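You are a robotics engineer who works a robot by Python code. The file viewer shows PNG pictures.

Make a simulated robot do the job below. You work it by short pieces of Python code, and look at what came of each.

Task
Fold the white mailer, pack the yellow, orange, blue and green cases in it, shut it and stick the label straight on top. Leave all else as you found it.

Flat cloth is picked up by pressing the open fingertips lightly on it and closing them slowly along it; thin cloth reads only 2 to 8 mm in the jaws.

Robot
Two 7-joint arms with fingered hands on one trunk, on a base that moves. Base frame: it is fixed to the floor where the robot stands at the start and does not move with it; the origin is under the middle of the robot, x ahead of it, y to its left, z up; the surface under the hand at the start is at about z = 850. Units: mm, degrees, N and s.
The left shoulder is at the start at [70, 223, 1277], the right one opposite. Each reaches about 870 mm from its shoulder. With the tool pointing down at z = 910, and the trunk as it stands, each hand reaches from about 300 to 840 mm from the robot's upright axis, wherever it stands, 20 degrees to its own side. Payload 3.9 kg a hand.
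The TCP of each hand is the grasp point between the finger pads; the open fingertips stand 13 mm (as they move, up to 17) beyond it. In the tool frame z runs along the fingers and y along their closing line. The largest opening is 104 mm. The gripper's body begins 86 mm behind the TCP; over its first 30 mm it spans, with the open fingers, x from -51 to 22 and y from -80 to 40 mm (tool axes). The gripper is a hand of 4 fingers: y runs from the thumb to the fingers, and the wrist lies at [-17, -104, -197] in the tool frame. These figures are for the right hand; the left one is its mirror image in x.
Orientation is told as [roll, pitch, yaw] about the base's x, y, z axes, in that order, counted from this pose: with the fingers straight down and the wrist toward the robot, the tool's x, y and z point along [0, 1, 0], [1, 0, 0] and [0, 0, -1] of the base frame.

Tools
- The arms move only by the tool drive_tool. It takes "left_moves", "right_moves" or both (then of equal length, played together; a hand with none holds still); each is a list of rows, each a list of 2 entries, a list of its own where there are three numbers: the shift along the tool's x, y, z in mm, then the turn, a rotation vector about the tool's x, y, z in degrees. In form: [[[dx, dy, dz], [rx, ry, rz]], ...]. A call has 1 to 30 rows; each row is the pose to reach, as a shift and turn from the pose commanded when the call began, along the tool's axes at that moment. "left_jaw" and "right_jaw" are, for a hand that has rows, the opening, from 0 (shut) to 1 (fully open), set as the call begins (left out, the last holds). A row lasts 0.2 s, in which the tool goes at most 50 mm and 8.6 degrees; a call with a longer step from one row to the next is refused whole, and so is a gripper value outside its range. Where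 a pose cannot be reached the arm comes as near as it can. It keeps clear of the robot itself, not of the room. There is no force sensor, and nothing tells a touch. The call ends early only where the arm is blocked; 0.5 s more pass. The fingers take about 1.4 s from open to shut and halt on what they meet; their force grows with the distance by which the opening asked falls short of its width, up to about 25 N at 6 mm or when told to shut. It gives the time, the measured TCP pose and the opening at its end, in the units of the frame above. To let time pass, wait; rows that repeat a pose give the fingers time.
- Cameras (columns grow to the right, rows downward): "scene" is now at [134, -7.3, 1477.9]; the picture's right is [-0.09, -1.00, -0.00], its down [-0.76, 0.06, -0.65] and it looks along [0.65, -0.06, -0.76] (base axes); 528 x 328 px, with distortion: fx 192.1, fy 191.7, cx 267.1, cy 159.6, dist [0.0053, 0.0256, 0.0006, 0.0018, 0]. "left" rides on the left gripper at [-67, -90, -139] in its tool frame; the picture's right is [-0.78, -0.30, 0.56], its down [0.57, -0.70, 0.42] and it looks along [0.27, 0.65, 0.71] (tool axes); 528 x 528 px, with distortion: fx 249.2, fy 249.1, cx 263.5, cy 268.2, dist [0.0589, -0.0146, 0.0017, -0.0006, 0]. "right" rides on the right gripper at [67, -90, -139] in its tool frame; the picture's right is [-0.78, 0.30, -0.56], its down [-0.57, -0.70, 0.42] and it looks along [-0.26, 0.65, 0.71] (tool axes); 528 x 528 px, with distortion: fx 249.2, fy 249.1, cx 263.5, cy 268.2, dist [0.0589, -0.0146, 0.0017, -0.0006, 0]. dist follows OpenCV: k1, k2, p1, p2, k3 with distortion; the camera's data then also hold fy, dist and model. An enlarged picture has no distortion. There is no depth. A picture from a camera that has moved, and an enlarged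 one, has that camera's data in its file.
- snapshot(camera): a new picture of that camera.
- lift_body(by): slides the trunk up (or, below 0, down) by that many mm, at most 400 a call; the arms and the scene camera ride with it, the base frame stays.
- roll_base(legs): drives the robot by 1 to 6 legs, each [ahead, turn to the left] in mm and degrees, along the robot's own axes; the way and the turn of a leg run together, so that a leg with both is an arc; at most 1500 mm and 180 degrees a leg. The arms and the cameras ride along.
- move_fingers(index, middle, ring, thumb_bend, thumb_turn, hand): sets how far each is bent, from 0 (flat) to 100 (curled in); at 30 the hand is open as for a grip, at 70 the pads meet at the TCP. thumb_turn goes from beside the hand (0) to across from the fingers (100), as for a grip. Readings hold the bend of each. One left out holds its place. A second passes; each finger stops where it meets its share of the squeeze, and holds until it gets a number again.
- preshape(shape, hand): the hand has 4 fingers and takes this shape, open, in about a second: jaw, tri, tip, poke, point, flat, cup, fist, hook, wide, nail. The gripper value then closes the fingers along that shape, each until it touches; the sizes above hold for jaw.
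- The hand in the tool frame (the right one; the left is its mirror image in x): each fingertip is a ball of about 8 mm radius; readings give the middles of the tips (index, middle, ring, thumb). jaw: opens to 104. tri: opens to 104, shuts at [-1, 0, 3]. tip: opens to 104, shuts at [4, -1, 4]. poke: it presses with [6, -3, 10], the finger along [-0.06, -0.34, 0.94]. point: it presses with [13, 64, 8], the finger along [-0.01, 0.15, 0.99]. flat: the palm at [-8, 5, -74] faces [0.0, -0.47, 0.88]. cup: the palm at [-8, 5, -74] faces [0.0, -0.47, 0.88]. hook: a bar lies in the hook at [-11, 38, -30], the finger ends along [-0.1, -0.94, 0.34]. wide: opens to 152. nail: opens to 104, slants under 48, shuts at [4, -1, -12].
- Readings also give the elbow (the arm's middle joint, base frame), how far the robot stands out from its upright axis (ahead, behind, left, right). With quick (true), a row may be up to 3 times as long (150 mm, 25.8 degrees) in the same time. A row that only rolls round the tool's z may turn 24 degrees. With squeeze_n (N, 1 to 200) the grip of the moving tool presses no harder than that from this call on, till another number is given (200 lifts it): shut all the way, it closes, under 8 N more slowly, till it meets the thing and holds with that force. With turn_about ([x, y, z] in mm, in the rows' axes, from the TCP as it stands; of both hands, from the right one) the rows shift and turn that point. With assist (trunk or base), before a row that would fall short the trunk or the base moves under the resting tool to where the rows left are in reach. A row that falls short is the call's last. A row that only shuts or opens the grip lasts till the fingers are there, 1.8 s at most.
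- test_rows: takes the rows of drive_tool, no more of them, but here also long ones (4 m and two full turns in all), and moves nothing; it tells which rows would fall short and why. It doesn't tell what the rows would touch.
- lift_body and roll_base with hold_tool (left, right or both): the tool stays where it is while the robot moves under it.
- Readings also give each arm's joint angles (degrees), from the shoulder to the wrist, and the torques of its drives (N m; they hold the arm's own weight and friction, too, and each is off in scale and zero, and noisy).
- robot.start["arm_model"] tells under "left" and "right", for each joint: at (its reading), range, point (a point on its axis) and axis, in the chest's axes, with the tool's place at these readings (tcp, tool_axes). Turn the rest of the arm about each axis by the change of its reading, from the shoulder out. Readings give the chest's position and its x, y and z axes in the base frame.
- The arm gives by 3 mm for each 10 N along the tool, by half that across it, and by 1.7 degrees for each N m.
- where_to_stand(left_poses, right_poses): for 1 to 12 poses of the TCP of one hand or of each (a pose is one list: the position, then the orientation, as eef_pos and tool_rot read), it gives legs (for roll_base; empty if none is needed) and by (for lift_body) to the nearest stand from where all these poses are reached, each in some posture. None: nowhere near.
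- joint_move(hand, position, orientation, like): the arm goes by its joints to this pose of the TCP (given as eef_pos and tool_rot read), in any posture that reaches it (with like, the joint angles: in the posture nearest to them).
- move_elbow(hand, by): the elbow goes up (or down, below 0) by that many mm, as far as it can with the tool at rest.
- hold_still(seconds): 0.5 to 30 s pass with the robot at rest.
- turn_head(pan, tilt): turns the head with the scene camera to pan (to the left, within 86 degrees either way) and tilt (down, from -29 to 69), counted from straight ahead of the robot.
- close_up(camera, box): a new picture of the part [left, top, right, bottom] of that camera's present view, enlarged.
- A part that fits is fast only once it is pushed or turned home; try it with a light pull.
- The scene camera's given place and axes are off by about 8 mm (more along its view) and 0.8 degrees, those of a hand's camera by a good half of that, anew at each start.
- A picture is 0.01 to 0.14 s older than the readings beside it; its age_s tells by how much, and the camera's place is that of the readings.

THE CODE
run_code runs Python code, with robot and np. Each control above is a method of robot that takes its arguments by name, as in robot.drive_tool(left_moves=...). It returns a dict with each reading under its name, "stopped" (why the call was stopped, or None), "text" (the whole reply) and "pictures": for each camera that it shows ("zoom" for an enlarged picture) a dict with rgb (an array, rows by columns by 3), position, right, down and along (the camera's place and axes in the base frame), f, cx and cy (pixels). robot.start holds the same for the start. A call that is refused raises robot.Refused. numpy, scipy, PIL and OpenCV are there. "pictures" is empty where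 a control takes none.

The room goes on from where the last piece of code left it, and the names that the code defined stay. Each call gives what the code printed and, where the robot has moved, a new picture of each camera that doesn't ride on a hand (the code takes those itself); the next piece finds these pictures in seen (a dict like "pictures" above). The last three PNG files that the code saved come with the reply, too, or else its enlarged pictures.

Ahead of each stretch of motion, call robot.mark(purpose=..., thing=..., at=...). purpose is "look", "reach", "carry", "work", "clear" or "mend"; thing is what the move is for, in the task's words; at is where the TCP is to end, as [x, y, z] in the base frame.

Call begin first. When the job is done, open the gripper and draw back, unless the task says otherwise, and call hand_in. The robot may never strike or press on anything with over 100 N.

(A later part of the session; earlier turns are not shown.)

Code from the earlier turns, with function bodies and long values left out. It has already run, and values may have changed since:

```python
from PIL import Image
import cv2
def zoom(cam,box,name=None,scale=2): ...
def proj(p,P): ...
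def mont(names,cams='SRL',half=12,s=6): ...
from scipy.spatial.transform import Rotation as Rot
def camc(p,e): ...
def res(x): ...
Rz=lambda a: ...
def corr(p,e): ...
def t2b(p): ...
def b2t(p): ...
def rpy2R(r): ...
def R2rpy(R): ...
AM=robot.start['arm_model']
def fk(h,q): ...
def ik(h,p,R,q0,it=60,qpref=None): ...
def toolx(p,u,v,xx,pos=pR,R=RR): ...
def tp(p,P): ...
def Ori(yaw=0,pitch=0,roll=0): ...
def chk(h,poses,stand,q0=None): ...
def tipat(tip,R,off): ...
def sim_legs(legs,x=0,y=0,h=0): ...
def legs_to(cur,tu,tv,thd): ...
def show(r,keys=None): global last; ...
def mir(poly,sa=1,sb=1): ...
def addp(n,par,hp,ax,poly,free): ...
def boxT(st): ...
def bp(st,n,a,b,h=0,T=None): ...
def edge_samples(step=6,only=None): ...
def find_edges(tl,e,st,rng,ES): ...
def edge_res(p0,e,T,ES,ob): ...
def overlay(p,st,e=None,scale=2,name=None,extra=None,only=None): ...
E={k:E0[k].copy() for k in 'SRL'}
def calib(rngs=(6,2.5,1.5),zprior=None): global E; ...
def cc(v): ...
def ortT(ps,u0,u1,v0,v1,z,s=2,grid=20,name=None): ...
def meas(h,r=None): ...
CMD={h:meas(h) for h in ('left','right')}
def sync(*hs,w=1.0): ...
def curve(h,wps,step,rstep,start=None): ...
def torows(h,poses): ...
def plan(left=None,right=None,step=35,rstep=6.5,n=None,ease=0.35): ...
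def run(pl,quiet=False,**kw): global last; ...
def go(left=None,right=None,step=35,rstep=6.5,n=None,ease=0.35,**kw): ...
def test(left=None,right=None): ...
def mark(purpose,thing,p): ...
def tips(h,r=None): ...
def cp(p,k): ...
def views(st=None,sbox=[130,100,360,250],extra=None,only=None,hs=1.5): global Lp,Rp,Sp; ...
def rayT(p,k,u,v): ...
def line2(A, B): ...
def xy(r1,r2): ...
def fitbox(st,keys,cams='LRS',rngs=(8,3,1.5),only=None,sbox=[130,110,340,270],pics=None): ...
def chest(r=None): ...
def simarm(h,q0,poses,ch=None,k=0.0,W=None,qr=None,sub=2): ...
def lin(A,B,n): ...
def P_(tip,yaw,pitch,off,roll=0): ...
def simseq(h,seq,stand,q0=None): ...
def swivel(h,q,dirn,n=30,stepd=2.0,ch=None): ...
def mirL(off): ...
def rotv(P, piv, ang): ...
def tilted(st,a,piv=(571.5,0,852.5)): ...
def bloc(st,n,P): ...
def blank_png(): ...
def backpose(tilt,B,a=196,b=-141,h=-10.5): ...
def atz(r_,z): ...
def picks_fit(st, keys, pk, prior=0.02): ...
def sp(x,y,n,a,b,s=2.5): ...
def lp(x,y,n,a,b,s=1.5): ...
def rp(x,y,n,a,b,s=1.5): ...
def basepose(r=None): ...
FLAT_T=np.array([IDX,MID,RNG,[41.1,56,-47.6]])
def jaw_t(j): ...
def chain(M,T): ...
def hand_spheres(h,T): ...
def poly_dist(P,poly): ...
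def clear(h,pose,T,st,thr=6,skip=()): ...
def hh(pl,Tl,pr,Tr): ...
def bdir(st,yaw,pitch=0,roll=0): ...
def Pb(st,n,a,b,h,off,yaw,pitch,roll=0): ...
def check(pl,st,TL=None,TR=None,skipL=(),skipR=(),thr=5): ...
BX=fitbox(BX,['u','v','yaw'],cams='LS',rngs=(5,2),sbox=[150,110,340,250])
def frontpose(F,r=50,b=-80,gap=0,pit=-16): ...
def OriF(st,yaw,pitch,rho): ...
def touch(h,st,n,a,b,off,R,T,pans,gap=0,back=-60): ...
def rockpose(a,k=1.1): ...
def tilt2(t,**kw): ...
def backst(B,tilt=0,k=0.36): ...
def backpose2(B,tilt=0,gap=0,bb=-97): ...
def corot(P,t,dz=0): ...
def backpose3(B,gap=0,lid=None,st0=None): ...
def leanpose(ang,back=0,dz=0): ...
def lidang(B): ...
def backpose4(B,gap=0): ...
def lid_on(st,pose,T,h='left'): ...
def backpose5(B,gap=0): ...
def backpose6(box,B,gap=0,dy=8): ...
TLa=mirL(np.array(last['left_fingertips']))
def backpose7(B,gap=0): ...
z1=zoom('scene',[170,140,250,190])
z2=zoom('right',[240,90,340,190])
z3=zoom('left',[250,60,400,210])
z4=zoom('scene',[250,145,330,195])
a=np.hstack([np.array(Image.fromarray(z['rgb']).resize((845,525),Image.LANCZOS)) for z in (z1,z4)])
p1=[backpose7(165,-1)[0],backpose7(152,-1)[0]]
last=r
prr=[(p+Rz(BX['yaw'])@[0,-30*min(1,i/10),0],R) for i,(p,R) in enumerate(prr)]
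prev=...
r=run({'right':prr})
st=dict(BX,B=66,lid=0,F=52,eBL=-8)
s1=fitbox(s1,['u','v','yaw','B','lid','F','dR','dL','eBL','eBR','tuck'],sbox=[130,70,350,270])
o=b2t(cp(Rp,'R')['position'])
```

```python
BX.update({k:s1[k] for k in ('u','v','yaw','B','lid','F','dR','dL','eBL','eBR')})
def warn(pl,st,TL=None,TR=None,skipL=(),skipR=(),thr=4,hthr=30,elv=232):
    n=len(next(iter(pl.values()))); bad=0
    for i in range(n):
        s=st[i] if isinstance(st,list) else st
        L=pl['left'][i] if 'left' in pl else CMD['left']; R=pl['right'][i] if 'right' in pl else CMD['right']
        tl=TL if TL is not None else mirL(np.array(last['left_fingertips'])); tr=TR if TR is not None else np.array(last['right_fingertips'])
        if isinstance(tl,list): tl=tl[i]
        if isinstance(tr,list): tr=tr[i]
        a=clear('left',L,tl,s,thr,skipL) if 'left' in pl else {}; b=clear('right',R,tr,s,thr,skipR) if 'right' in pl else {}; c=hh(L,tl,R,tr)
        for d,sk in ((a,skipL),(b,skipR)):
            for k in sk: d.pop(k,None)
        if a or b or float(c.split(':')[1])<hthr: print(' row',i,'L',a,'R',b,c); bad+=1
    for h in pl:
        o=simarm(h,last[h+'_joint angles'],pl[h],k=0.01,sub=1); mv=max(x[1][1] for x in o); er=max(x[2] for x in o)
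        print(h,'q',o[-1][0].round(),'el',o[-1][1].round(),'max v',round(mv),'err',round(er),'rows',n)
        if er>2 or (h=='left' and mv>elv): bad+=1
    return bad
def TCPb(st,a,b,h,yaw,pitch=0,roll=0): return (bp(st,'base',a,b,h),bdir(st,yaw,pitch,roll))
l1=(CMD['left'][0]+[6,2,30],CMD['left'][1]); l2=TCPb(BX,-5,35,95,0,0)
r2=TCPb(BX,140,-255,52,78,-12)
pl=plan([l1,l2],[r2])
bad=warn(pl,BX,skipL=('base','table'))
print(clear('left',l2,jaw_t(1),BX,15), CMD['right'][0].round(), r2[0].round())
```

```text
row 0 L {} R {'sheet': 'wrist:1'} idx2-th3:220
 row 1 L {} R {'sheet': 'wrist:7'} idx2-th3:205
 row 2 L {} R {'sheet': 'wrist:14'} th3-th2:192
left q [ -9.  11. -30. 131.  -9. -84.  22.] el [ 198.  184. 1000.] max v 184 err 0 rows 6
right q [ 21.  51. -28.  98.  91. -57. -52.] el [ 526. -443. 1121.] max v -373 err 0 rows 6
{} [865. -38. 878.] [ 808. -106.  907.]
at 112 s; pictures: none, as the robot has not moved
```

```python
print(AM['left']['range'],AM['right']['range'])
l2=TCPb(BX,0,40,88,0,-6)
pl=plan([l1,l2],[r2])
mark('reach','white mailer (back right ear)',r2[0])
r=run(pl)
r=robot.preshape(shape='point',hand='right'); r=robot.preshape(shape='jaw',hand='left'); show(r)
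print(r['right_fingertips'],r['left_fingertips'])
views(BX,sbox=[130,70,380,260])
```

```text
[[-66.0, 170.0], [-23.0, 147.0], [-147.0, 147.0], [2.0, 144.0], [-164.0, 164.0], [-115.0, 115.0], [-172.0, 172.0]] [[-66.0, 170.0], [-23.0, 147.0], [-147.0, 147.0], [2.0, 144.0], [-164.0, 164.0], [-115.0, 115.0], [-172.0, 172.0]]
t=113.3 stopped=None
 left: p=[622.6 167.4 942.7] rpy=[ 0.  -5.9  8.7] w=86.8 fingers bend=[36.0, 36.0, 35.0, 78.0, 0.0] q=[-12  15 -31 132 -11 -74  25] el=[ 177.  196. 1005.]
 right: p=[ 807.4 -104.9  906.6] rpy=[  0.1 -12.2  86.8] w=0.0 flat bend=[0.0, 0.0, 0.0, 70.0, 0.0] q=[ 22  53 -30  99  93 -55 -52] el=[ 527. -447. 1125.]
 base=[222.7 -80.5] hd=15.8 chest z=1286.4
 dev left [ 1.2  0.1 -1.1] [-0.   0.1 -0.3]
 dev right [-1.   0.7 -0.7] [ 0.2  0.1 -0.2]
t=115.1 stopped=None
 left: p=[622.5 167.1 942.2] rpy=[-0.  -5.9  9. ] w=99.9 jaw bend=[30.0, 30.0, 30.0, 17.0, 94.0] q=[-12  15 -31 131 -11 -74  25] el=[ 177.  196. 1005.]
 right: p=[ 807.4 -104.9  906.5] rpy=[  0.1 -12.2  86.8] w=0.0 point bend=[29.0, 100.0, 100.0, 100.0, 88.0] q=[ 22  53 -30  98  93 -55 -52] el=[ 527. -445. 1128.]
 base=[222.7 -80.5] hd=15.8 chest z=1286.4
[[12.6, 58.6, 1.5], [-10.7, -7.0, -55.6], [-29.9, -9.6, -61.1], [18.4, 30.3, -26.5]] [[-12.0, 59.0, 2.9], [11.2, 60.3, 3.9], [34.5, 59.7, 0.4], [-4.7, -58.4, 2.1]]
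at 115 s; pictures: scene, a.png, b.png
```

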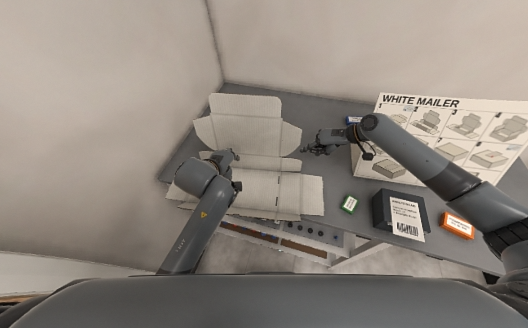

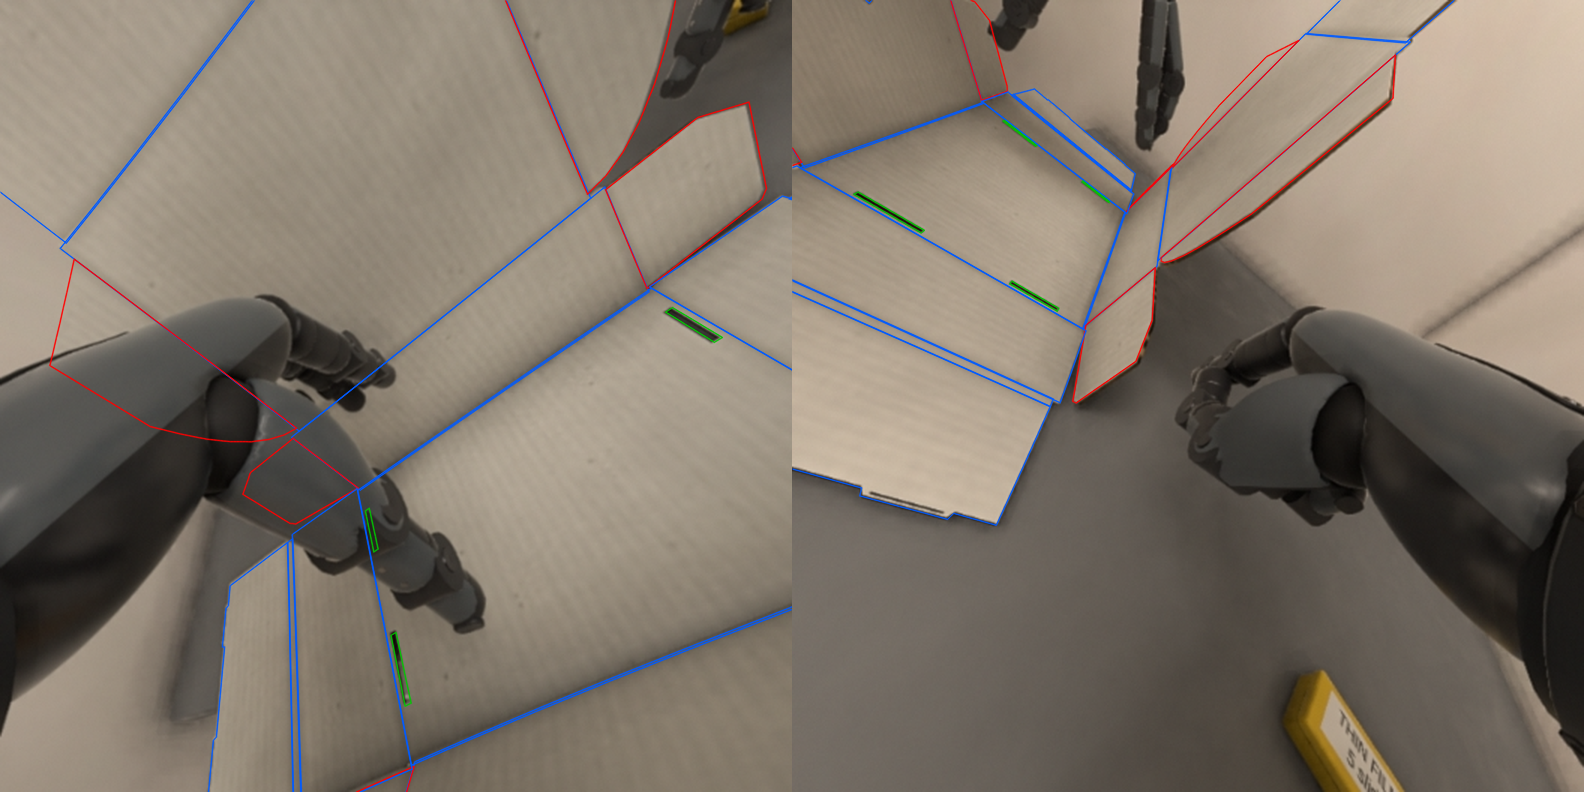

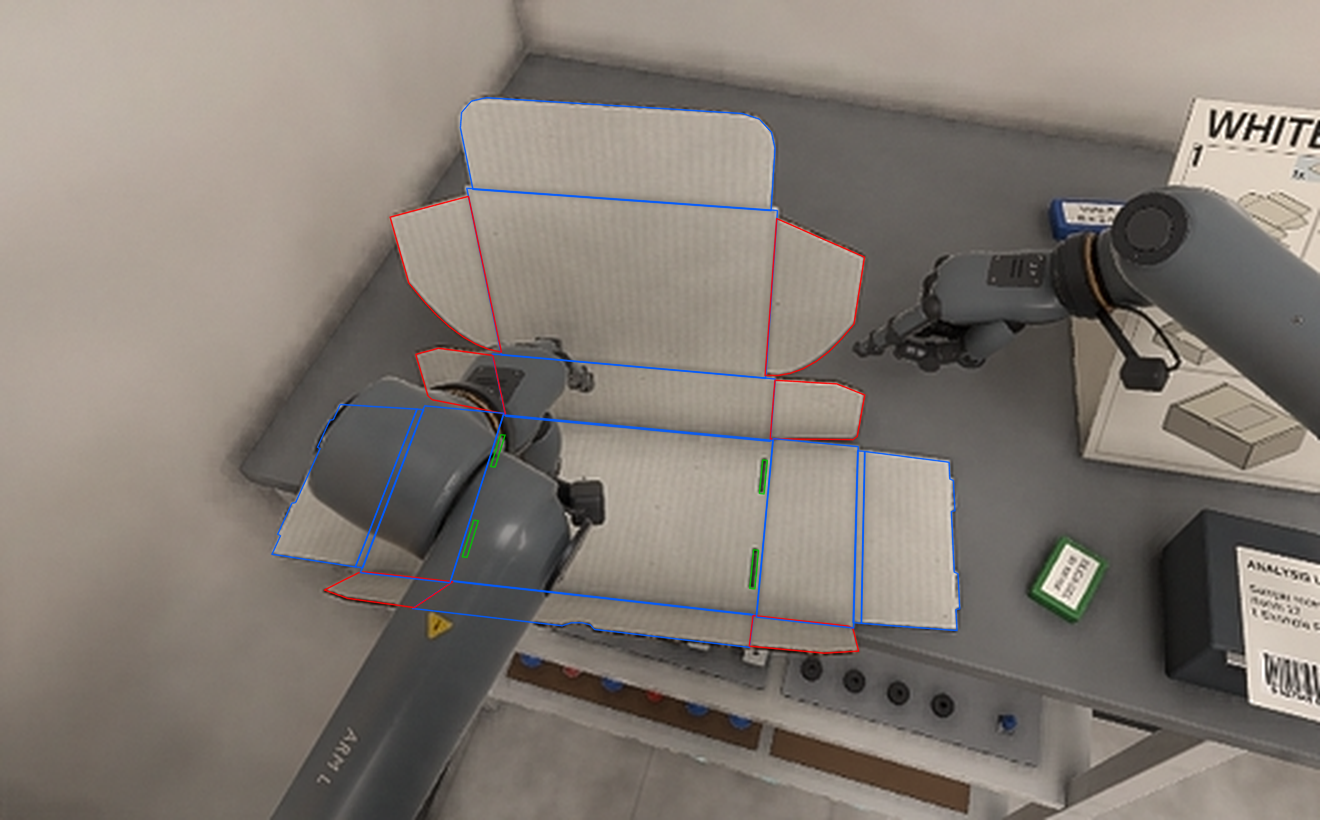

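```python
def hand_spheres(h,T):
    """T: tips in right-hand convention"""
    S=[]
    def seg(nm,A,B,r1,r2,n):
        for f in np.linspace(0,1,n): S.append((nm,np.array(A)*(1-f)+np.array(B)*f,r1*(1-f)+r2*f))
    for nm,M,t in zip(('idx','mid','rng'),([11,12,-72],[-11,17,-68],[-33,12,-72]),T[:3]):
        M=np.array(M,float); P1,P2=chain(M,np.array(t,float))
        seg(nm+'1',M,P1,11,10.5,7); seg(nm+'2',P1,P2,10.5,9.5,5); seg(nm+'3',P2,t,9,7.5,5)
        seg('palm',M,[-17+(M[0]+11)*.6,-52,-125],14,20,8)
    t=np.array(T[3],float)
    if t[0]>25: MC,IP,CM=np.array([45,8,-75.]),np.array([44,33,-60.]),np.array([15,-32,-97.])
    elif t[1]>15: CM,MC,IP=np.array([5,-26,-92.]),np.array([14,-18,-47.]),np.array([17,8,-28.])
    else:
        CM=np.array([3,-24,-90.]); MC=np.array([2,-42+(t[1]+60)*.28,-48]); IP=np.array([0,-55+(t[1]+60)*.62,-20])
    seg('th1',CM,MC,17,13,6); seg('th2',MC,IP,13,11,5); seg('th3',IP,t,10,8,5)
    seg('wrist',[-17,-80,-165],[-17,-135,-238],42,44,6); seg('cam',[20,-75,-155],[70,-98,-148],8,8,4); S.append(('cam',np.array([70,-98,-148.]),24))
    seg('wr6',[-17,-104,-197],[75,-104,-197],42,38,4)
    m=np.array([-1,1,1]) if h=='left' else np.ones(3)
    return [s[0] for s in S],np.array([s[1]*m for s in S]),np.array([s[2] for s in S])
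def Tn(h): 
    T=np.array(last[h+'_fingertips']); return mirL(T) if h=='left' else T
def sph_ov(p,k,hs,scale=2):
    p=cp(p,k); im=np.array(Image.fromarray(p['rgb']).resize((int(p['rgb'].shape[1]*scale),int(p['rgb'].shape[0]*scale)),Image.LANCZOS))
    im=np.clip(im.astype(float)*1.6,0,255).astype(np.uint8)
    for h in hs:
        N_,C,Rr_=hand_spheres(h,Tn(h)); P,R=meas(h); Cw=t2b(P+C@R.T); uv=(proj(p,Cw)+.5)*scale-.5; d=(Cw-p['position'])@p['along']
        for j,(n,x,dd,rr) in enumerate(zip(N_,uv,d,Rr_)):
            if dd>30 and (j==0 or N_[j-1]!=n or j==len(N_)-1 or N_[j+1]!=n): cv2.circle(im,tuple(np.round(x).astype(int)),int(p['f']*scale*rr/dd),(255,0,0) if n[:2]=='th' else (0,200,0),1,cv2.LINE_AA)
    return im
z=zoom('scene',[285,115,385,177]); a=sph_ov(z,'S',['right'],3); Image.fromarray(a).save('b.png')
Image.fromarray(np.hstack([sph_ov(Lp,'L',['left'],1.5),sph_ov(Rp,'R',['left','right'],1.5)])).save('a.png')
```

```text
at 115 s; pictures: b.png, a.png
```

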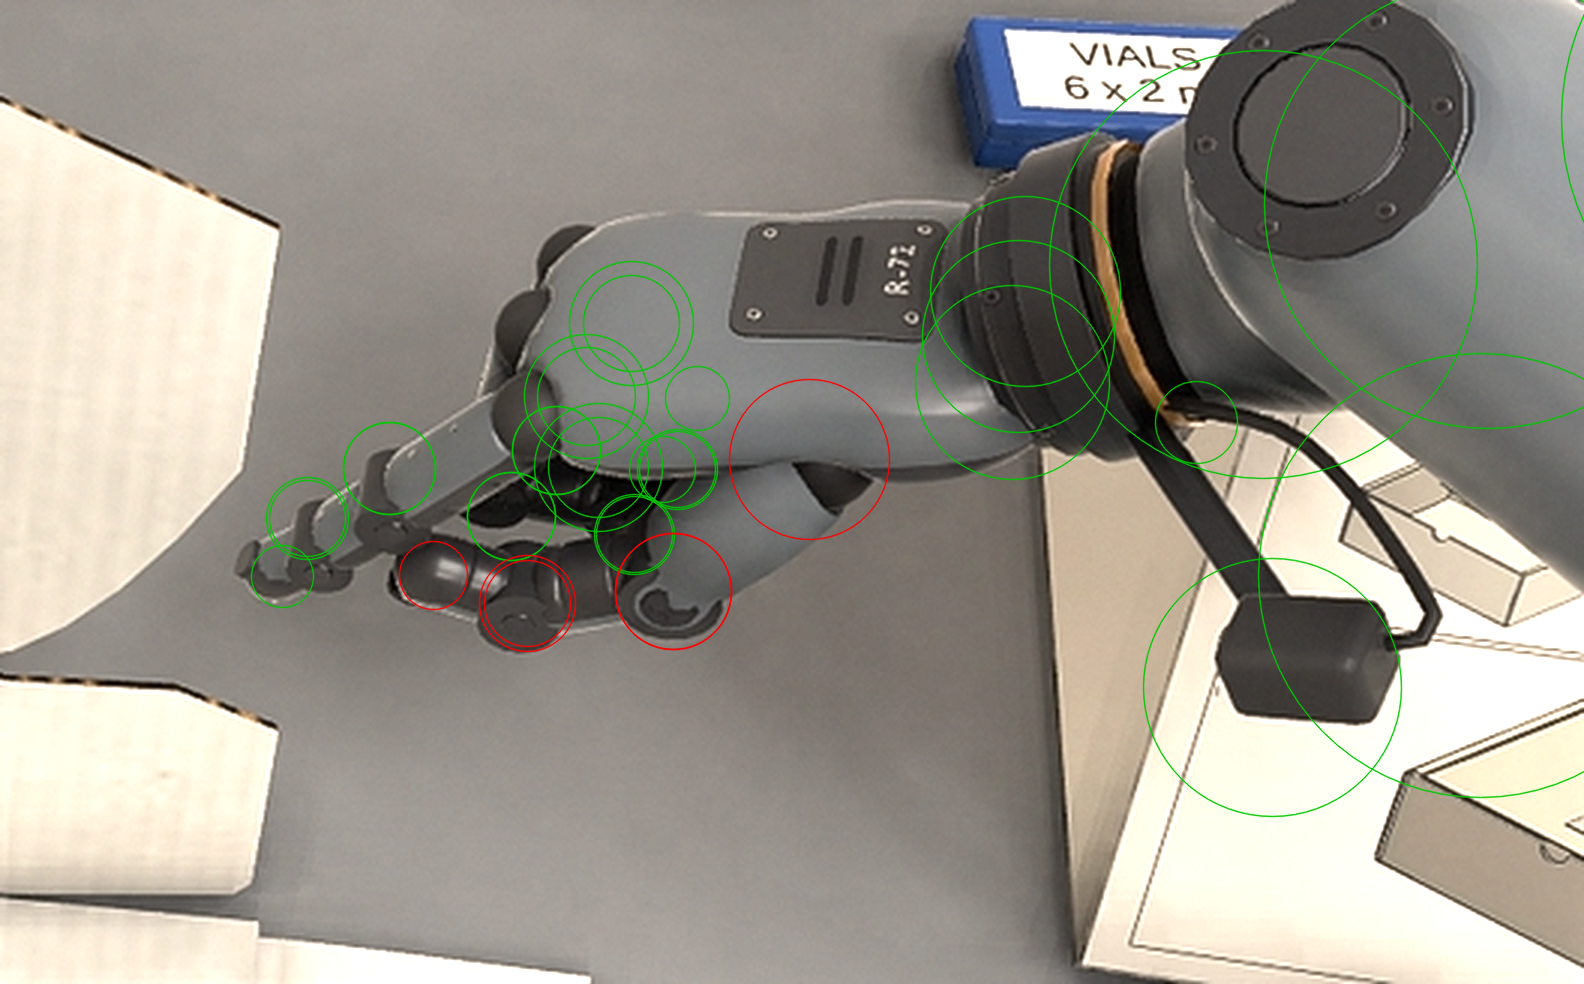

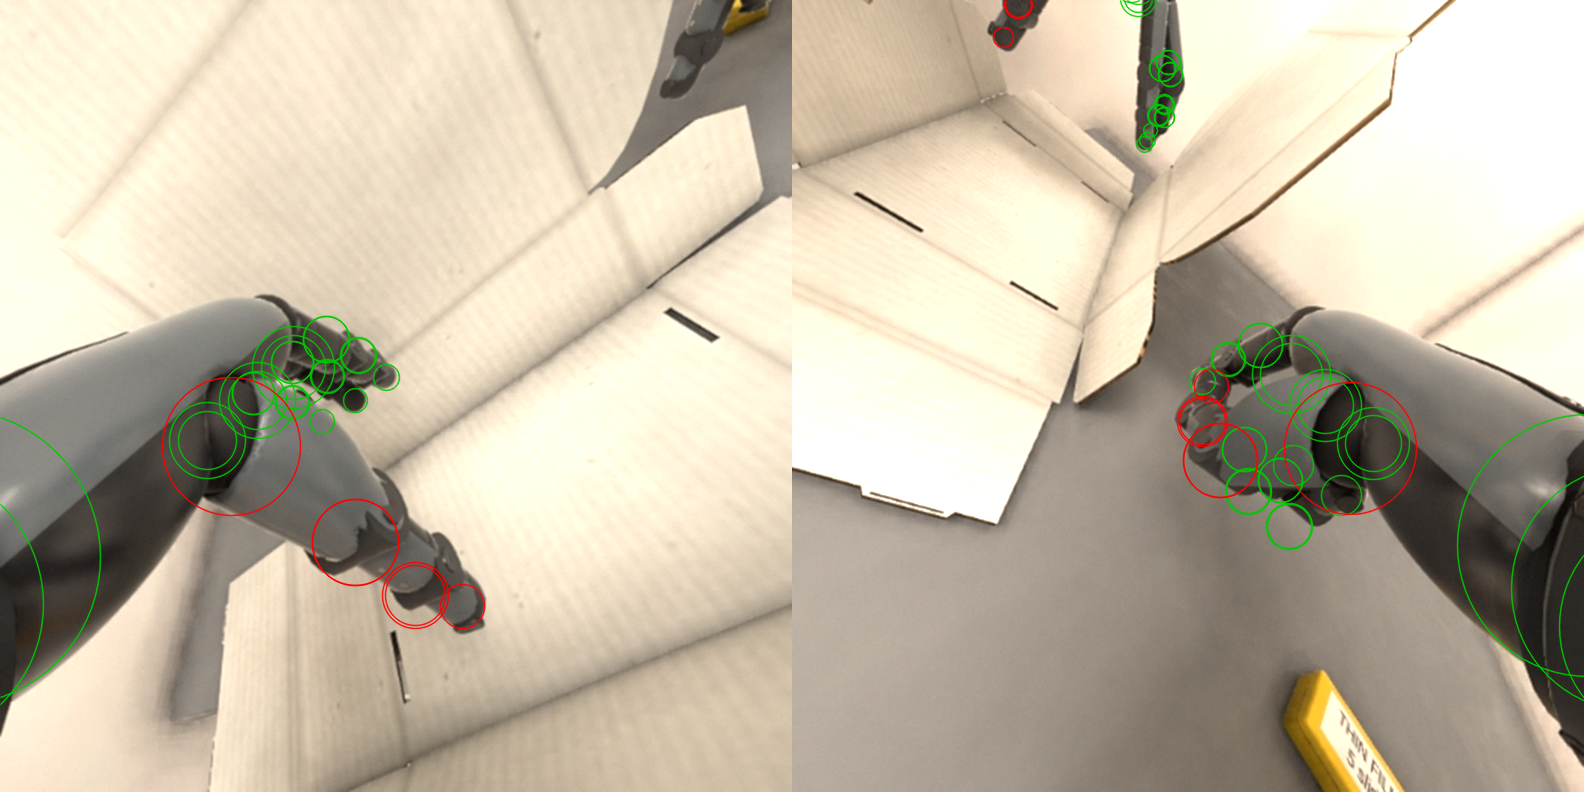

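```python
P,R=meas('right')
def onx(p,k,x,y,s,xt):
    o,d=rayT(p,k,(x+.5)/s-.5,(y+.5)/s-.5); o=R.T@(o-P); d=R.T@d; return (o+d*(xt-o[0])/d[0]).round(1)
for nm,x,y,xt in [('iMCP',530,415,11),('mMCP',533,330,-11),('rMCP',575,265,-33),('iPIPdisc',385,525,21),('iDIPdisc',305,570,20),('itip',280,572,12.6),('thIPdisc',520,620,27),('thMCdisc',670,610,25),('thCM',830,485,12),('cam',1305,660,70),('ringedge',1100,455,15),('ringedge2',1110,135,-45)]:
    print(nm,onx(z,'S',x,y,3,xt))
print(R.T@(b2t(cp(z,'S')['position'])-P))
print(FLAT_T, jaw_t(1), jaw_t(0))
```

```text
iMCP [ 11.   30.9 -79.1]
mMCP [-11.   35.3 -80.9]
rMCP [-33.   30.2 -82.1]
iPIPdisc [ 21.   46.6 -39.5]
iDIPdisc [ 20.   56.3 -13. ]
itip [12.6 59.5  0.3]
thIPdisc [ 27.   10.2 -33.5]
thMCdisc [ 25.  -16.1 -53.3]
thCM [ 12.  -30.5 -94.2]
cam [  70.   -98.1 -157.5]
ringedge [  15.   -68.  -133.1]
ringedge2 [ -45.   -49.8 -157.9]
[ 470.81605459  152.39360526 -567.76774853]
[[ 17.4  96.3 -23.4]
 [-11.4 105.  -18.8]
 [-38.9  97.2 -23.5]
 [ 41.1  56.  -47.6]] [[ 12.   60.    3. ]
 [-11.   60.    4.5]
 [-35.   60.    0. ]
 [  0.  -60.5   1. ]] [[  7.    8.    4. ]
 [-11.    8.    4.5]
 [-30.    8.    0. ]
 [  0.   -8.5   3. ]]
at 115 s; pictures: none, as the robot has not moved
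```

```python
MCP=np.array([[11,31,-79.],[-11,35,-81.],[-33,30,-82.]]); FL_=np.array([[42.6,28,15.2],[46,31,16.6],[44,29.5,15.6]])
def chain2(M,T,L):
    d=T[1:]-M[1:]; D=min(np.linalg.norm(d),L.sum()-1e-3)
    dl=np.linspace(0,2.0,80); A=np.stack([0*dl,dl,1.7*dl],1); V=np.stack([(L*np.cos(A)).sum(1),(L*np.sin(A)).sum(1)],1)
    k=np.abs(np.linalg.norm(V,axis=1)-D).argmin(); a0=np.arctan2(d[1],d[0])-np.arctan2(V[k,1],V[k,0])
    P1=M[1:]+L[0]*np.array([np.cos(a0),np.sin(a0)]); P2=P1+L[1]*np.array([np.cos(a0+A[k,1]),np.sin(a0+A[k,1])])
    return np.array([M[0]+(T[0]-M[0])*.5,*P1]),np.array([M[0]+(T[0]-M[0])*.82,*P2])
_hs={}
def hand_spheres(h,T):
    """T: tips in right-hand convention"""
    key=(h,np.round(np.array(T,float),1).tobytes())
    if key in _hs: return _hs[key]
    S=[]
    def seg(nm,A,B,r1,r2,n):
        for f in np.linspace(0,1,n): S.append((nm,np.array(A)*(1-f)+np.array(B)*f,r1*(1-f)+r2*f))
    for nm,M,L,t in zip(('idx','mid','rng'),MCP,FL_,T[:3]):
        P1,P2=chain2(M,np.array(t,float),L)
        seg(nm+'1',M,P1,11.5,10.5,7); seg(nm+'2',P1,P2,10.5,9.5,5); seg(nm+'3',P2,t,9,7.5,4)
        seg('palm',M+[0,-5,-3],[-17+(M[0]+11)*.6,-48,-135],15,20,9)
    t=np.array(T[3],float)
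    if t[0]>25: MC,IP,CM=np.array([45,8,-75.]),np.array([44,33,-60.]),np.array([15,-32,-97.])
    elif t[1]>15: CM,MC,IP=np.array([8,-30,-93.]),np.array([14,-16,-52.]),np.array([17,10,-32.])
    else:
        CM=np.array([6,-29,-92.]); MC=np.array([3,-44+(t[1]+60)*.34,-49]); IP=np.array([1,-55+(t[1]+60)*.66,-21])
    seg('th1',CM,MC,17,13,6); seg('th2',MC,IP,13,11,5); seg('th3',IP,t,10,8,5)
    seg('wrist',[-17,-62,-150],[-17,-85,-175],35,38,3); seg('cam',[20,-75,-155],[70,-98,-152],8,8,4); S.append(('cam',np.array([70,-98,-152.]),23))
    S.append(('wr6',np.array([-17,-104,-197.]),58))
    m=np.array([-1,1,1]) if h=='left' else np.ones(3)
    _hs[key]=([s[0] for s in S],np.array([s[1]*m for s in S]),np.array([s[2] for s in S])); return _hs[key]
PT=Tn('right'); PI=PT[0]
def earBR(box,e,gap=0,t=61,s=None,yaw=None,pit=None):
    st=dict(box,eBR=e)
    s=np.interp(e,[0,90,150],[30,22,18]) if s is None else s
    yaw=np.interp(e,[0,40,90,130,160],[80,80,72,58,45]) if yaw is None else yaw
    pit=np.interp(e,[0,90,160],[-12,-10,-8]) if pit is None else pit
    R=bdir(st,yaw,pit)
    return (tipat(bp(st,'eBR',80+s,-120.7-t,-9-gap),R,PI),R),st
for e in (-7,10,30,50,70,90,110,130,145,160):
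    p,s=earBR(BX,e); print(e,p[0].round(),R2rpy(p[1]).round(),bloc(s,'base',p[0]+p[1]@PI).round(),clear('right',p,PT,s,6))
```

```text
-7 [770. -95. 869.] [  0. -12.  89.] [[ 102. -180.   25.]] {'eBR': 'idx2:-10'}
10 [ 753. -100.  873.] [  0. -12.  89.] [[  84. -182.   28.]] {'eBR': 'idx2:-8'}
30 [731. -98. 876.] [  0. -11.  89.] [[  64. -178.   31.]] {'eBR': 'idx2:-4'}
50 [710. -90. 879.] [ -0. -11.  87.] [[  46. -166.   34.]] {'eBR': 'idx2:-1'}
70 [691. -76. 881.] [  0. -10.  84.] [[  32. -149.   35.]] {'eBR': 'idx3:-0'}
90 [677. -57. 881.] [  0. -10.  81.] [[  26. -129.   35.]] {'eBR': 'idx3:-0'}
110 [667. -35. 880.] [ 0. -9. 74.] [[  26. -108.   33.]] {'eBR': 'idx3:-0'}
130 [665. -14. 877.] [ 0. -9. 67.] [[ 34. -88.  30.]] {'eBR': 'idx3:-0'}
145 [666.   2. 874.] [ 0. -8. 61.] [[ 44. -75.  27.]] {'eBR': 'idx3:-0'}
160 [671.  15. 872.] [ 0. -8. 54.] [[ 56. -66.  23.]] {'eBR': 'idx3:-0'}
at 115 s; pictures: none, as the robot has not moved
```

```python
e0=earBR(BX,-7,gap=14,t=57)[0]
e1=(e0[0]+Rz(5)@[-56,1,3],Ori(86,-12))
BXp=dict(BX,u=617,v=127,yaw=1.5)
J3=jaw_t(0.3)
lh=(bp(BXp,'base',30,50,24),Ori(7,0))
lm=(bp(BXp,'base',20,46,66),Ori(8,-3))
pa=plan([lm],[e0],n=4); 
pl={'left':pa['left']+lin(lm,lh,4),'right':pa['right']+lin(e0,e1,4)}
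TLs=[jaw_t(max(.3,1-.13*i)) for i in range(8)]
sts=[BX]*5+[dict(BX,u=627.8-11*f,yaw=9-7.5*f,eBR=8) for f in (.33,.66,1)]
bad=warn(pl,sts,TLs,PT,skipR=('eBR',))
if not bad:
    mark('work','white mailer (back right ear)',e1[0])
    r=run(pl,left_jaw=0.3)
    views(dict(BXp,eBR=8),sbox=[130,70,380,260])
```

```text
left q [ -7.  16. -29. 118.  -4. -70.  24.] el [ 202.  213. 1003.] max v 213 err 0 rows 8
right q [ 10.  54. -33. 112.  82. -46. -44.] el [ 480. -470. 1112.] max v -436 err 0 rows 8
t=117.2 stopped=None
 left: p=[645.9 177.8 878.2] rpy=[-0.1 -0.2  6.9] w=29.3 jaw bend=[59.0, 59.0, 58.0, 58.0, 100.0] q=[ -8  15 -29 119  -4 -70  22] el=[ 201.  206. 1002.]
 right: p=[725.4 -92.3 868.8] rpy=[ -0.3 -12.4  85.7] w=96.0 point bend=[30.0, 100.0, 100.0, 99.0, 88.0] q=[ 10  54 -33 112  81 -46 -44] el=[ 481. -473. 1112.]
 base=[222.7 -80.5] hd=15.8 chest z=1286.5
 dev left [-0.2 -0.7 -0.7] [-0.1 -0.2 -0.1]
 dev right [-1.1 -1.5 -0.1] [ 0.4 -0.3 -0.4]
at 117 s; pictures: scene, a.png, b.png
```

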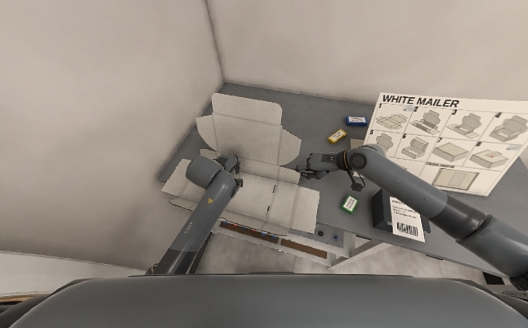

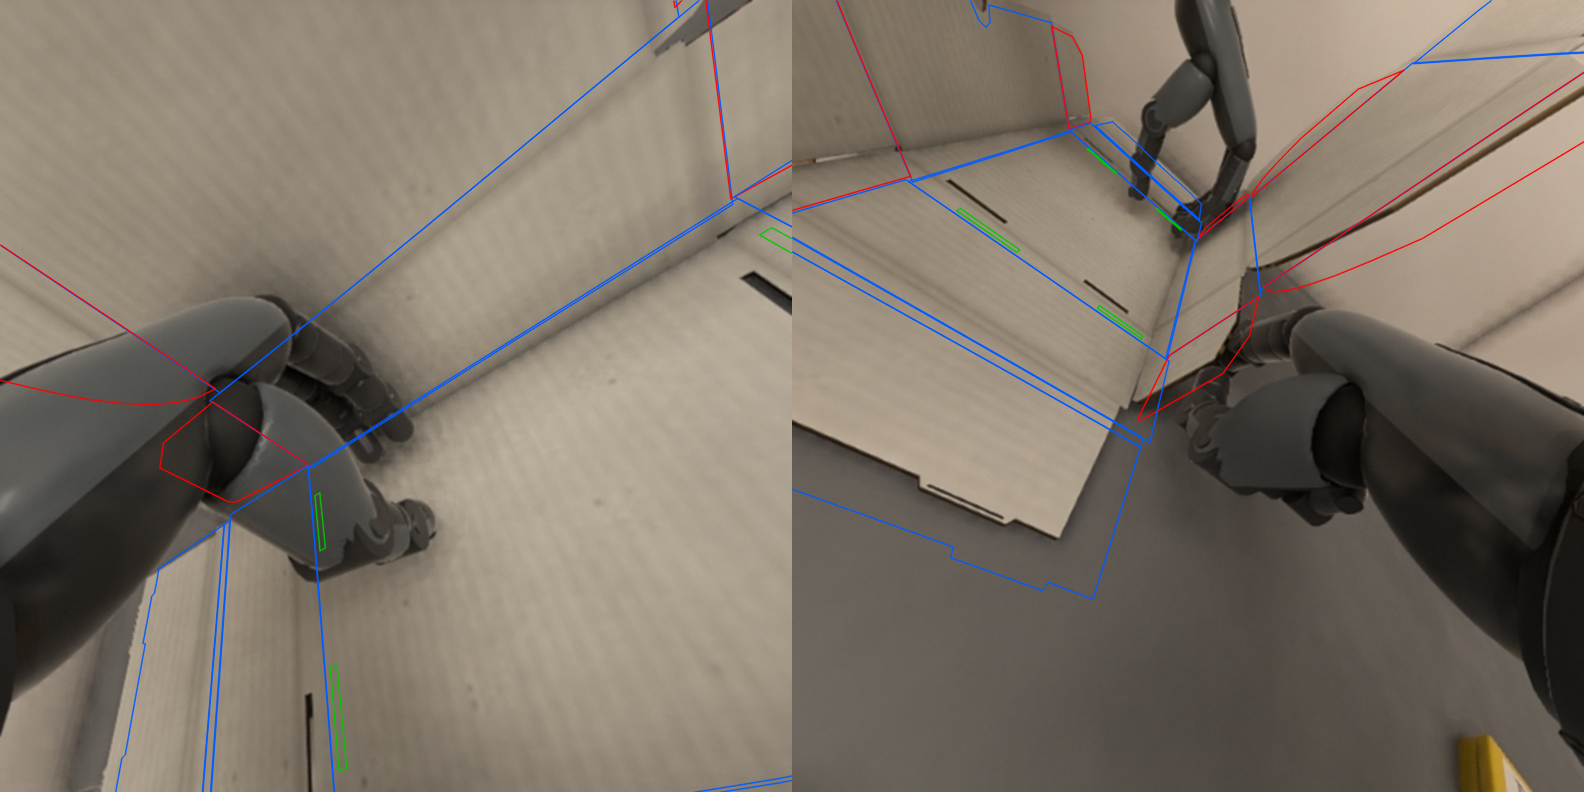

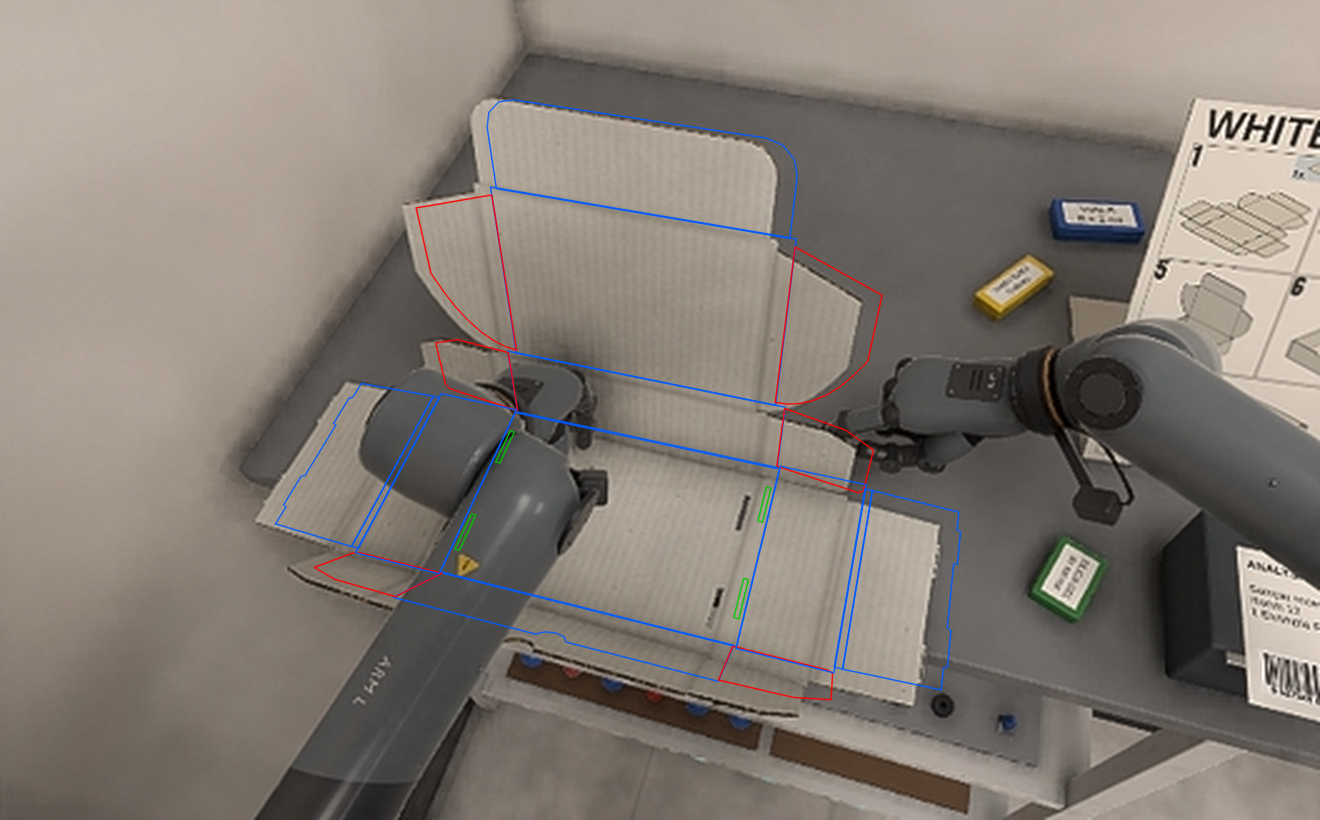

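```python
s1=picks_fit(dict(BX,u=607,v=146,yaw=0.5,eBR=-3),['u','v','yaw'],[sp(257,521,'iL',-75,277),sp(913,704,'iR',-75,-277),sp(938,526,'iR',75,-277),sp(346,383,'iL',75,277),sp(743,513,'base',42.5,-118),rp(1059,537,'iR',75,-277)])
s1=fitbox(s1,['u','v','yaw','B','F','eBR'],sbox=[130,70,350,270])
BX.update({k:s1[k] for k in ('u','v','yaw','B','F','eBR')})
views(BX,sbox=[130,70,380,260])
print(bloc(BX,'base',tips('left')).round(1)); print(bloc(BX,'eBR',tips('right')).round(1)); print(last['left_fingertips'])
```

```text
{'u': 606.6, 'v': 143.2, 'yaw': -0.0} [2.2 1.9 0.7 1.1 0.3 2.1]
{'u': 606.3, 'v': 143.0, 'yaw': -0.0, 'B': 75.1, 'F': 52.7, 'eBR': -0.8} [34, 55, 241] 0.21
[[61.9 28.3 19.1]
 [59.6 47.1 18.9]
 [58.7 68.9 22.4]
 [16.2 32.  20. ]]
[[ 115.2 -171.2  -20.6]
 [ 156.7 -251.7  -26.8]
 [ 166.2 -257.   -43.4]
 [ 130.6 -207.3   -8.1]]
[[-8.9, 22.2, 4.4], [10.3, 22.2, 4.5], [32.3, 24.0, 0.9], [0.4, -23.3, 3.3]]
at 117 s; pictures: a.png, b.png
```

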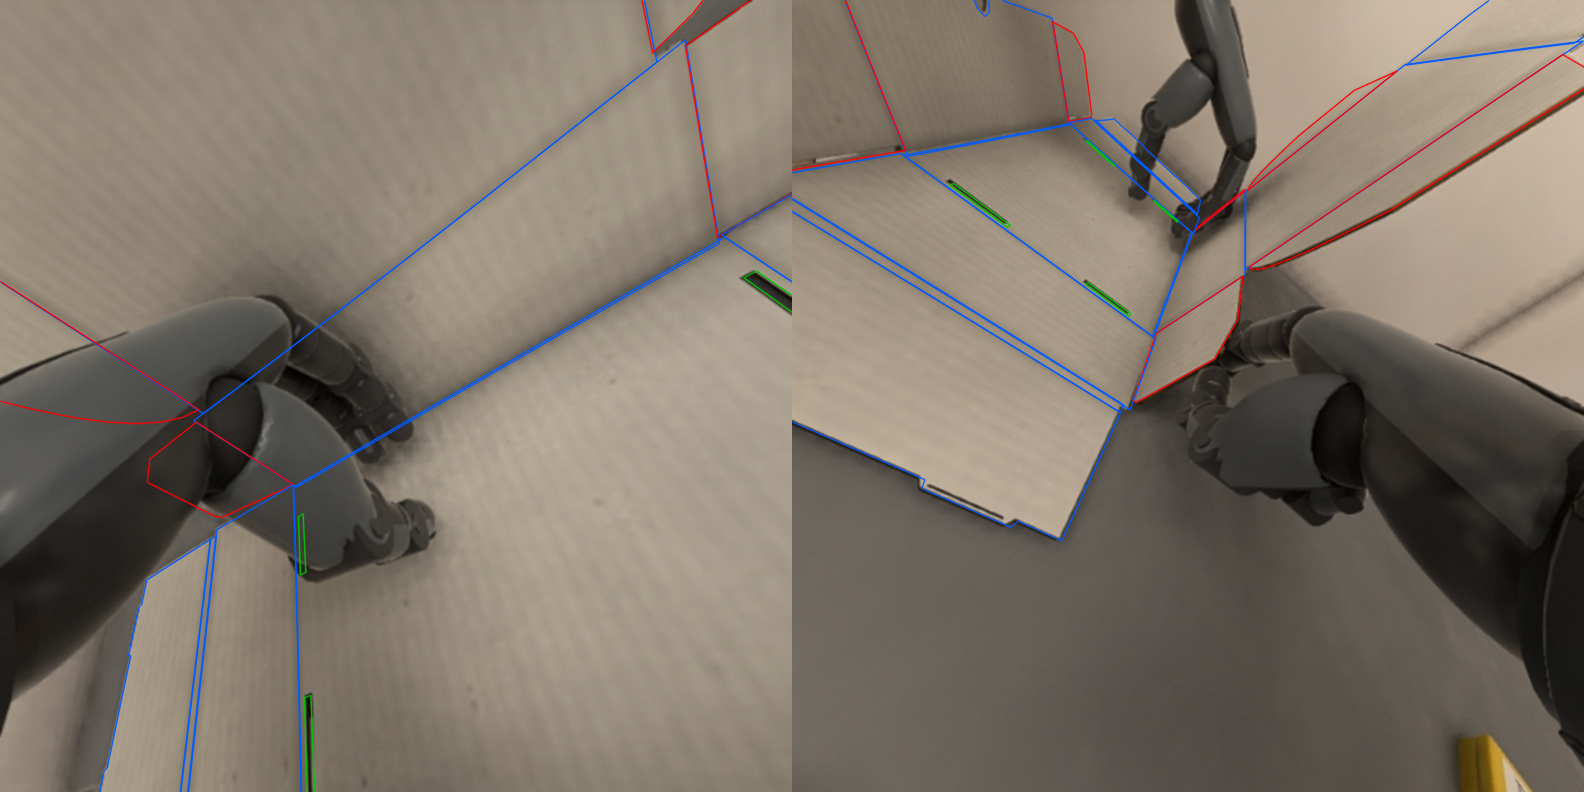

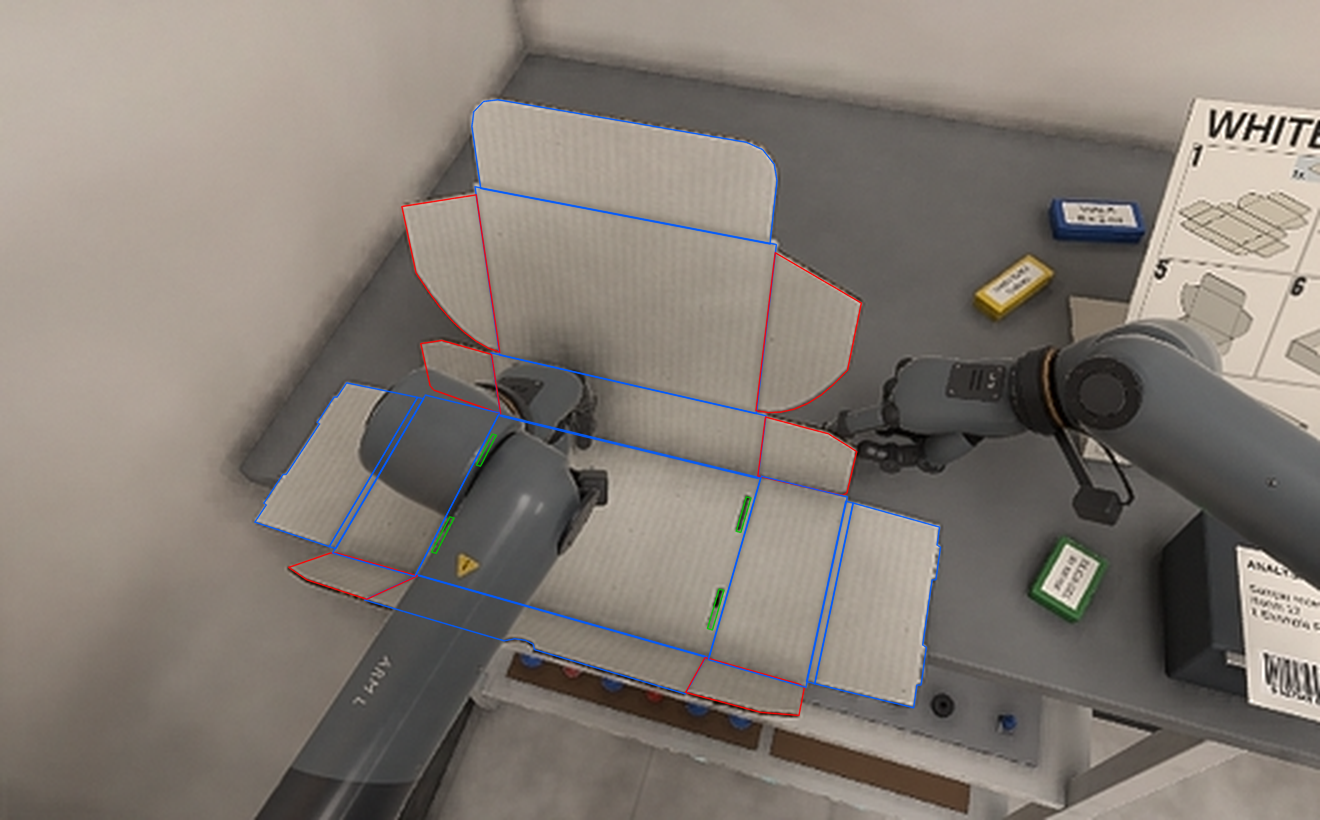

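```python
TL3=Tn('left'); ML=np.array(last['left_fingertips'])[1]
hE=Pb(BX,'base',51,48,0.3,ML,6,0.8)
def earBR2(box,e,gap=0,t=60):
    st=dict(box,eBR=e); s=np.interp(e,[0,90,150],[30,22,18])
    R=bdir(st,np.interp(e,[0,40,90,130,160],[88,86,74,58,45]),np.interp(e,[0,90,160],[-10,-8,-6]))
    return touch('right',st,'eBR',80+s,-120.7-t,PI,R,PT,('eBR',),gap,back=-40)+(st,)
es=[2,14,28,42,56,70,84,98,111,124,136,147,156,162]
prr=[];sts=[]
for e in es:
    p,c,s=earBR2(dict(BX,B=np.interp(e,[0,30,90,150],[76,82,76,70])),e,gap=-0.5); prr.append(p); sts.append(s); print(e,c,bloc(s,'base',p[0]+p[1]@PI).round(),R2rpy(p[1]).round())
pr0=lin(CMD['right'],earBR2(BX,-1,1)[0],2)
pl={'left':lin(CMD['left'],hE,2)+[hE]*len(es),'right':pr0+prr}
bad=warn(pl,[BX]*2+sts,TL3,PT,skipL=('base','table'),skipR=('eBR',),thr=3)
prev=CMD['right']
for p in pl['right']: print(round(np.linalg.norm(p[0]-prev[0])),round(np.degrees(Rot.from_matrix(p[1]@prev[1].T).magnitude()),1),end=' | '); prev=p
if not bad:
    mark('work','white mailer (back right ear)',prr[-1][0])
    r=run(pl)
    views(dict(BX,eBR=155,B=70),sbox=[160,110,340,260])
```

```text
2 eBR:idx2 [[ 102. -181.   25.]] [ -0. -10.  88.]
14 eBR:idx2 [[  84. -182.   28.]] [  0. -10.  87.]
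28 eBR:idx2 [[  65. -178.   29.]] [ 0. -9. 87.]
42 eBR:idx2 [[  51. -171.   30.]] [-0. -9. 85.]
56 eBR:idx2 [[  40. -161.   32.]] [-0. -9. 82.]
70 eBR:idx3 [[  32. -149.   34.]] [-0. -8. 79.]
84 eBR:idx3 [[  28. -135.   35.]] [ 0. -8. 75.]
98 eBR:idx3 [[  27. -120.   35.]] [-0. -8. 71.]
111 eBR:idx3 [[  29. -107.   35.]] [ 0. -7. 66.]
124 eBR:idx3 [[ 34. -94.  34.]] [-0. -7. 60.]
136 eBR:idx3 [[ 41. -83.  32.]] [ 0. -7. 55.]
147 eBR:idx3 [[ 49. -75.  30.]] [-0. -6. 51.]
156 eBR:idx3 [[ 57. -69.  27.]] [ 0. -6. 47.]
162 eBR:idx3 [[ 62. -66.  25.]] [ 0. -6. 45.]
 row 3 L {'B': 'mid1:3'} R {} cam-idx1:197
 row 4 L {'B': 'mid1:1'} R {} cam-idx1:181
 row 5 L {'B': 'mid1:2'} R {} cam-idx1:168
 row 6 L {'B': 'mid1:3'} R {} cam-idx1:153
left q [ -8.  17. -30. 117.  -3. -68.  24.] el [ 192.  218. 1006.] max v 218 err 0 rows 16
right q [ -6.  20. -47. 120.  -7. -61.  24.] el [ 364. -355. 1007.] max v -355 err 0 rows 16
4 1.4 | 4 1.4 | 7 0.1 | 19 0.7 | 21 0.8 | 16 1.1 | 18 3.4 | 17 3.4 | 16 3.4 | 16 4.7 | 15 5.2 | 14 5.2 | 13 5.0 | 11 4.8 | 9 3.9 | 6 1.7 |
at 117 s; pictures: none, as the robot has not moved
```

```python
mark('work','white mailer (back right ear)',prr[-1][0])
r=run(pl)
views(dict(BX,eBR=155,B=70),sbox=[160,110,340,260])
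```

```text
t=121.0 stopped=None
 left: p=[637.3 178.4 865. ] rpy=[-0.2  0.4  6.1] w=31.3 jaw bend=[58.0, 58.0, 58.0, 58.0, 100.0] q=[ -9  15 -29 118  -3 -68  22] el=[ 192.  205. 1001.]
 right: p=[635.9  27.2 875.9] rpy=[ 0.1 -6.6 44.9] w=96.0 point bend=[29.0, 100.0, 100.0, 99.0, 88.0] q=[ -8  18 -46 120  -7 -60  22] el=[ 354. -350. 1005.]
 base=[222.7 -80.5] hd=15.8 chest z=1286.0
 dev left [ 0.3 -0.6  5.3] [-0.2 -0.4  0.1]
 dev right [-0.5  1.4  0.6] [ 0.5 -0.4 -0. ]
at 121 s; pictures: scene, a.png, b.png
```

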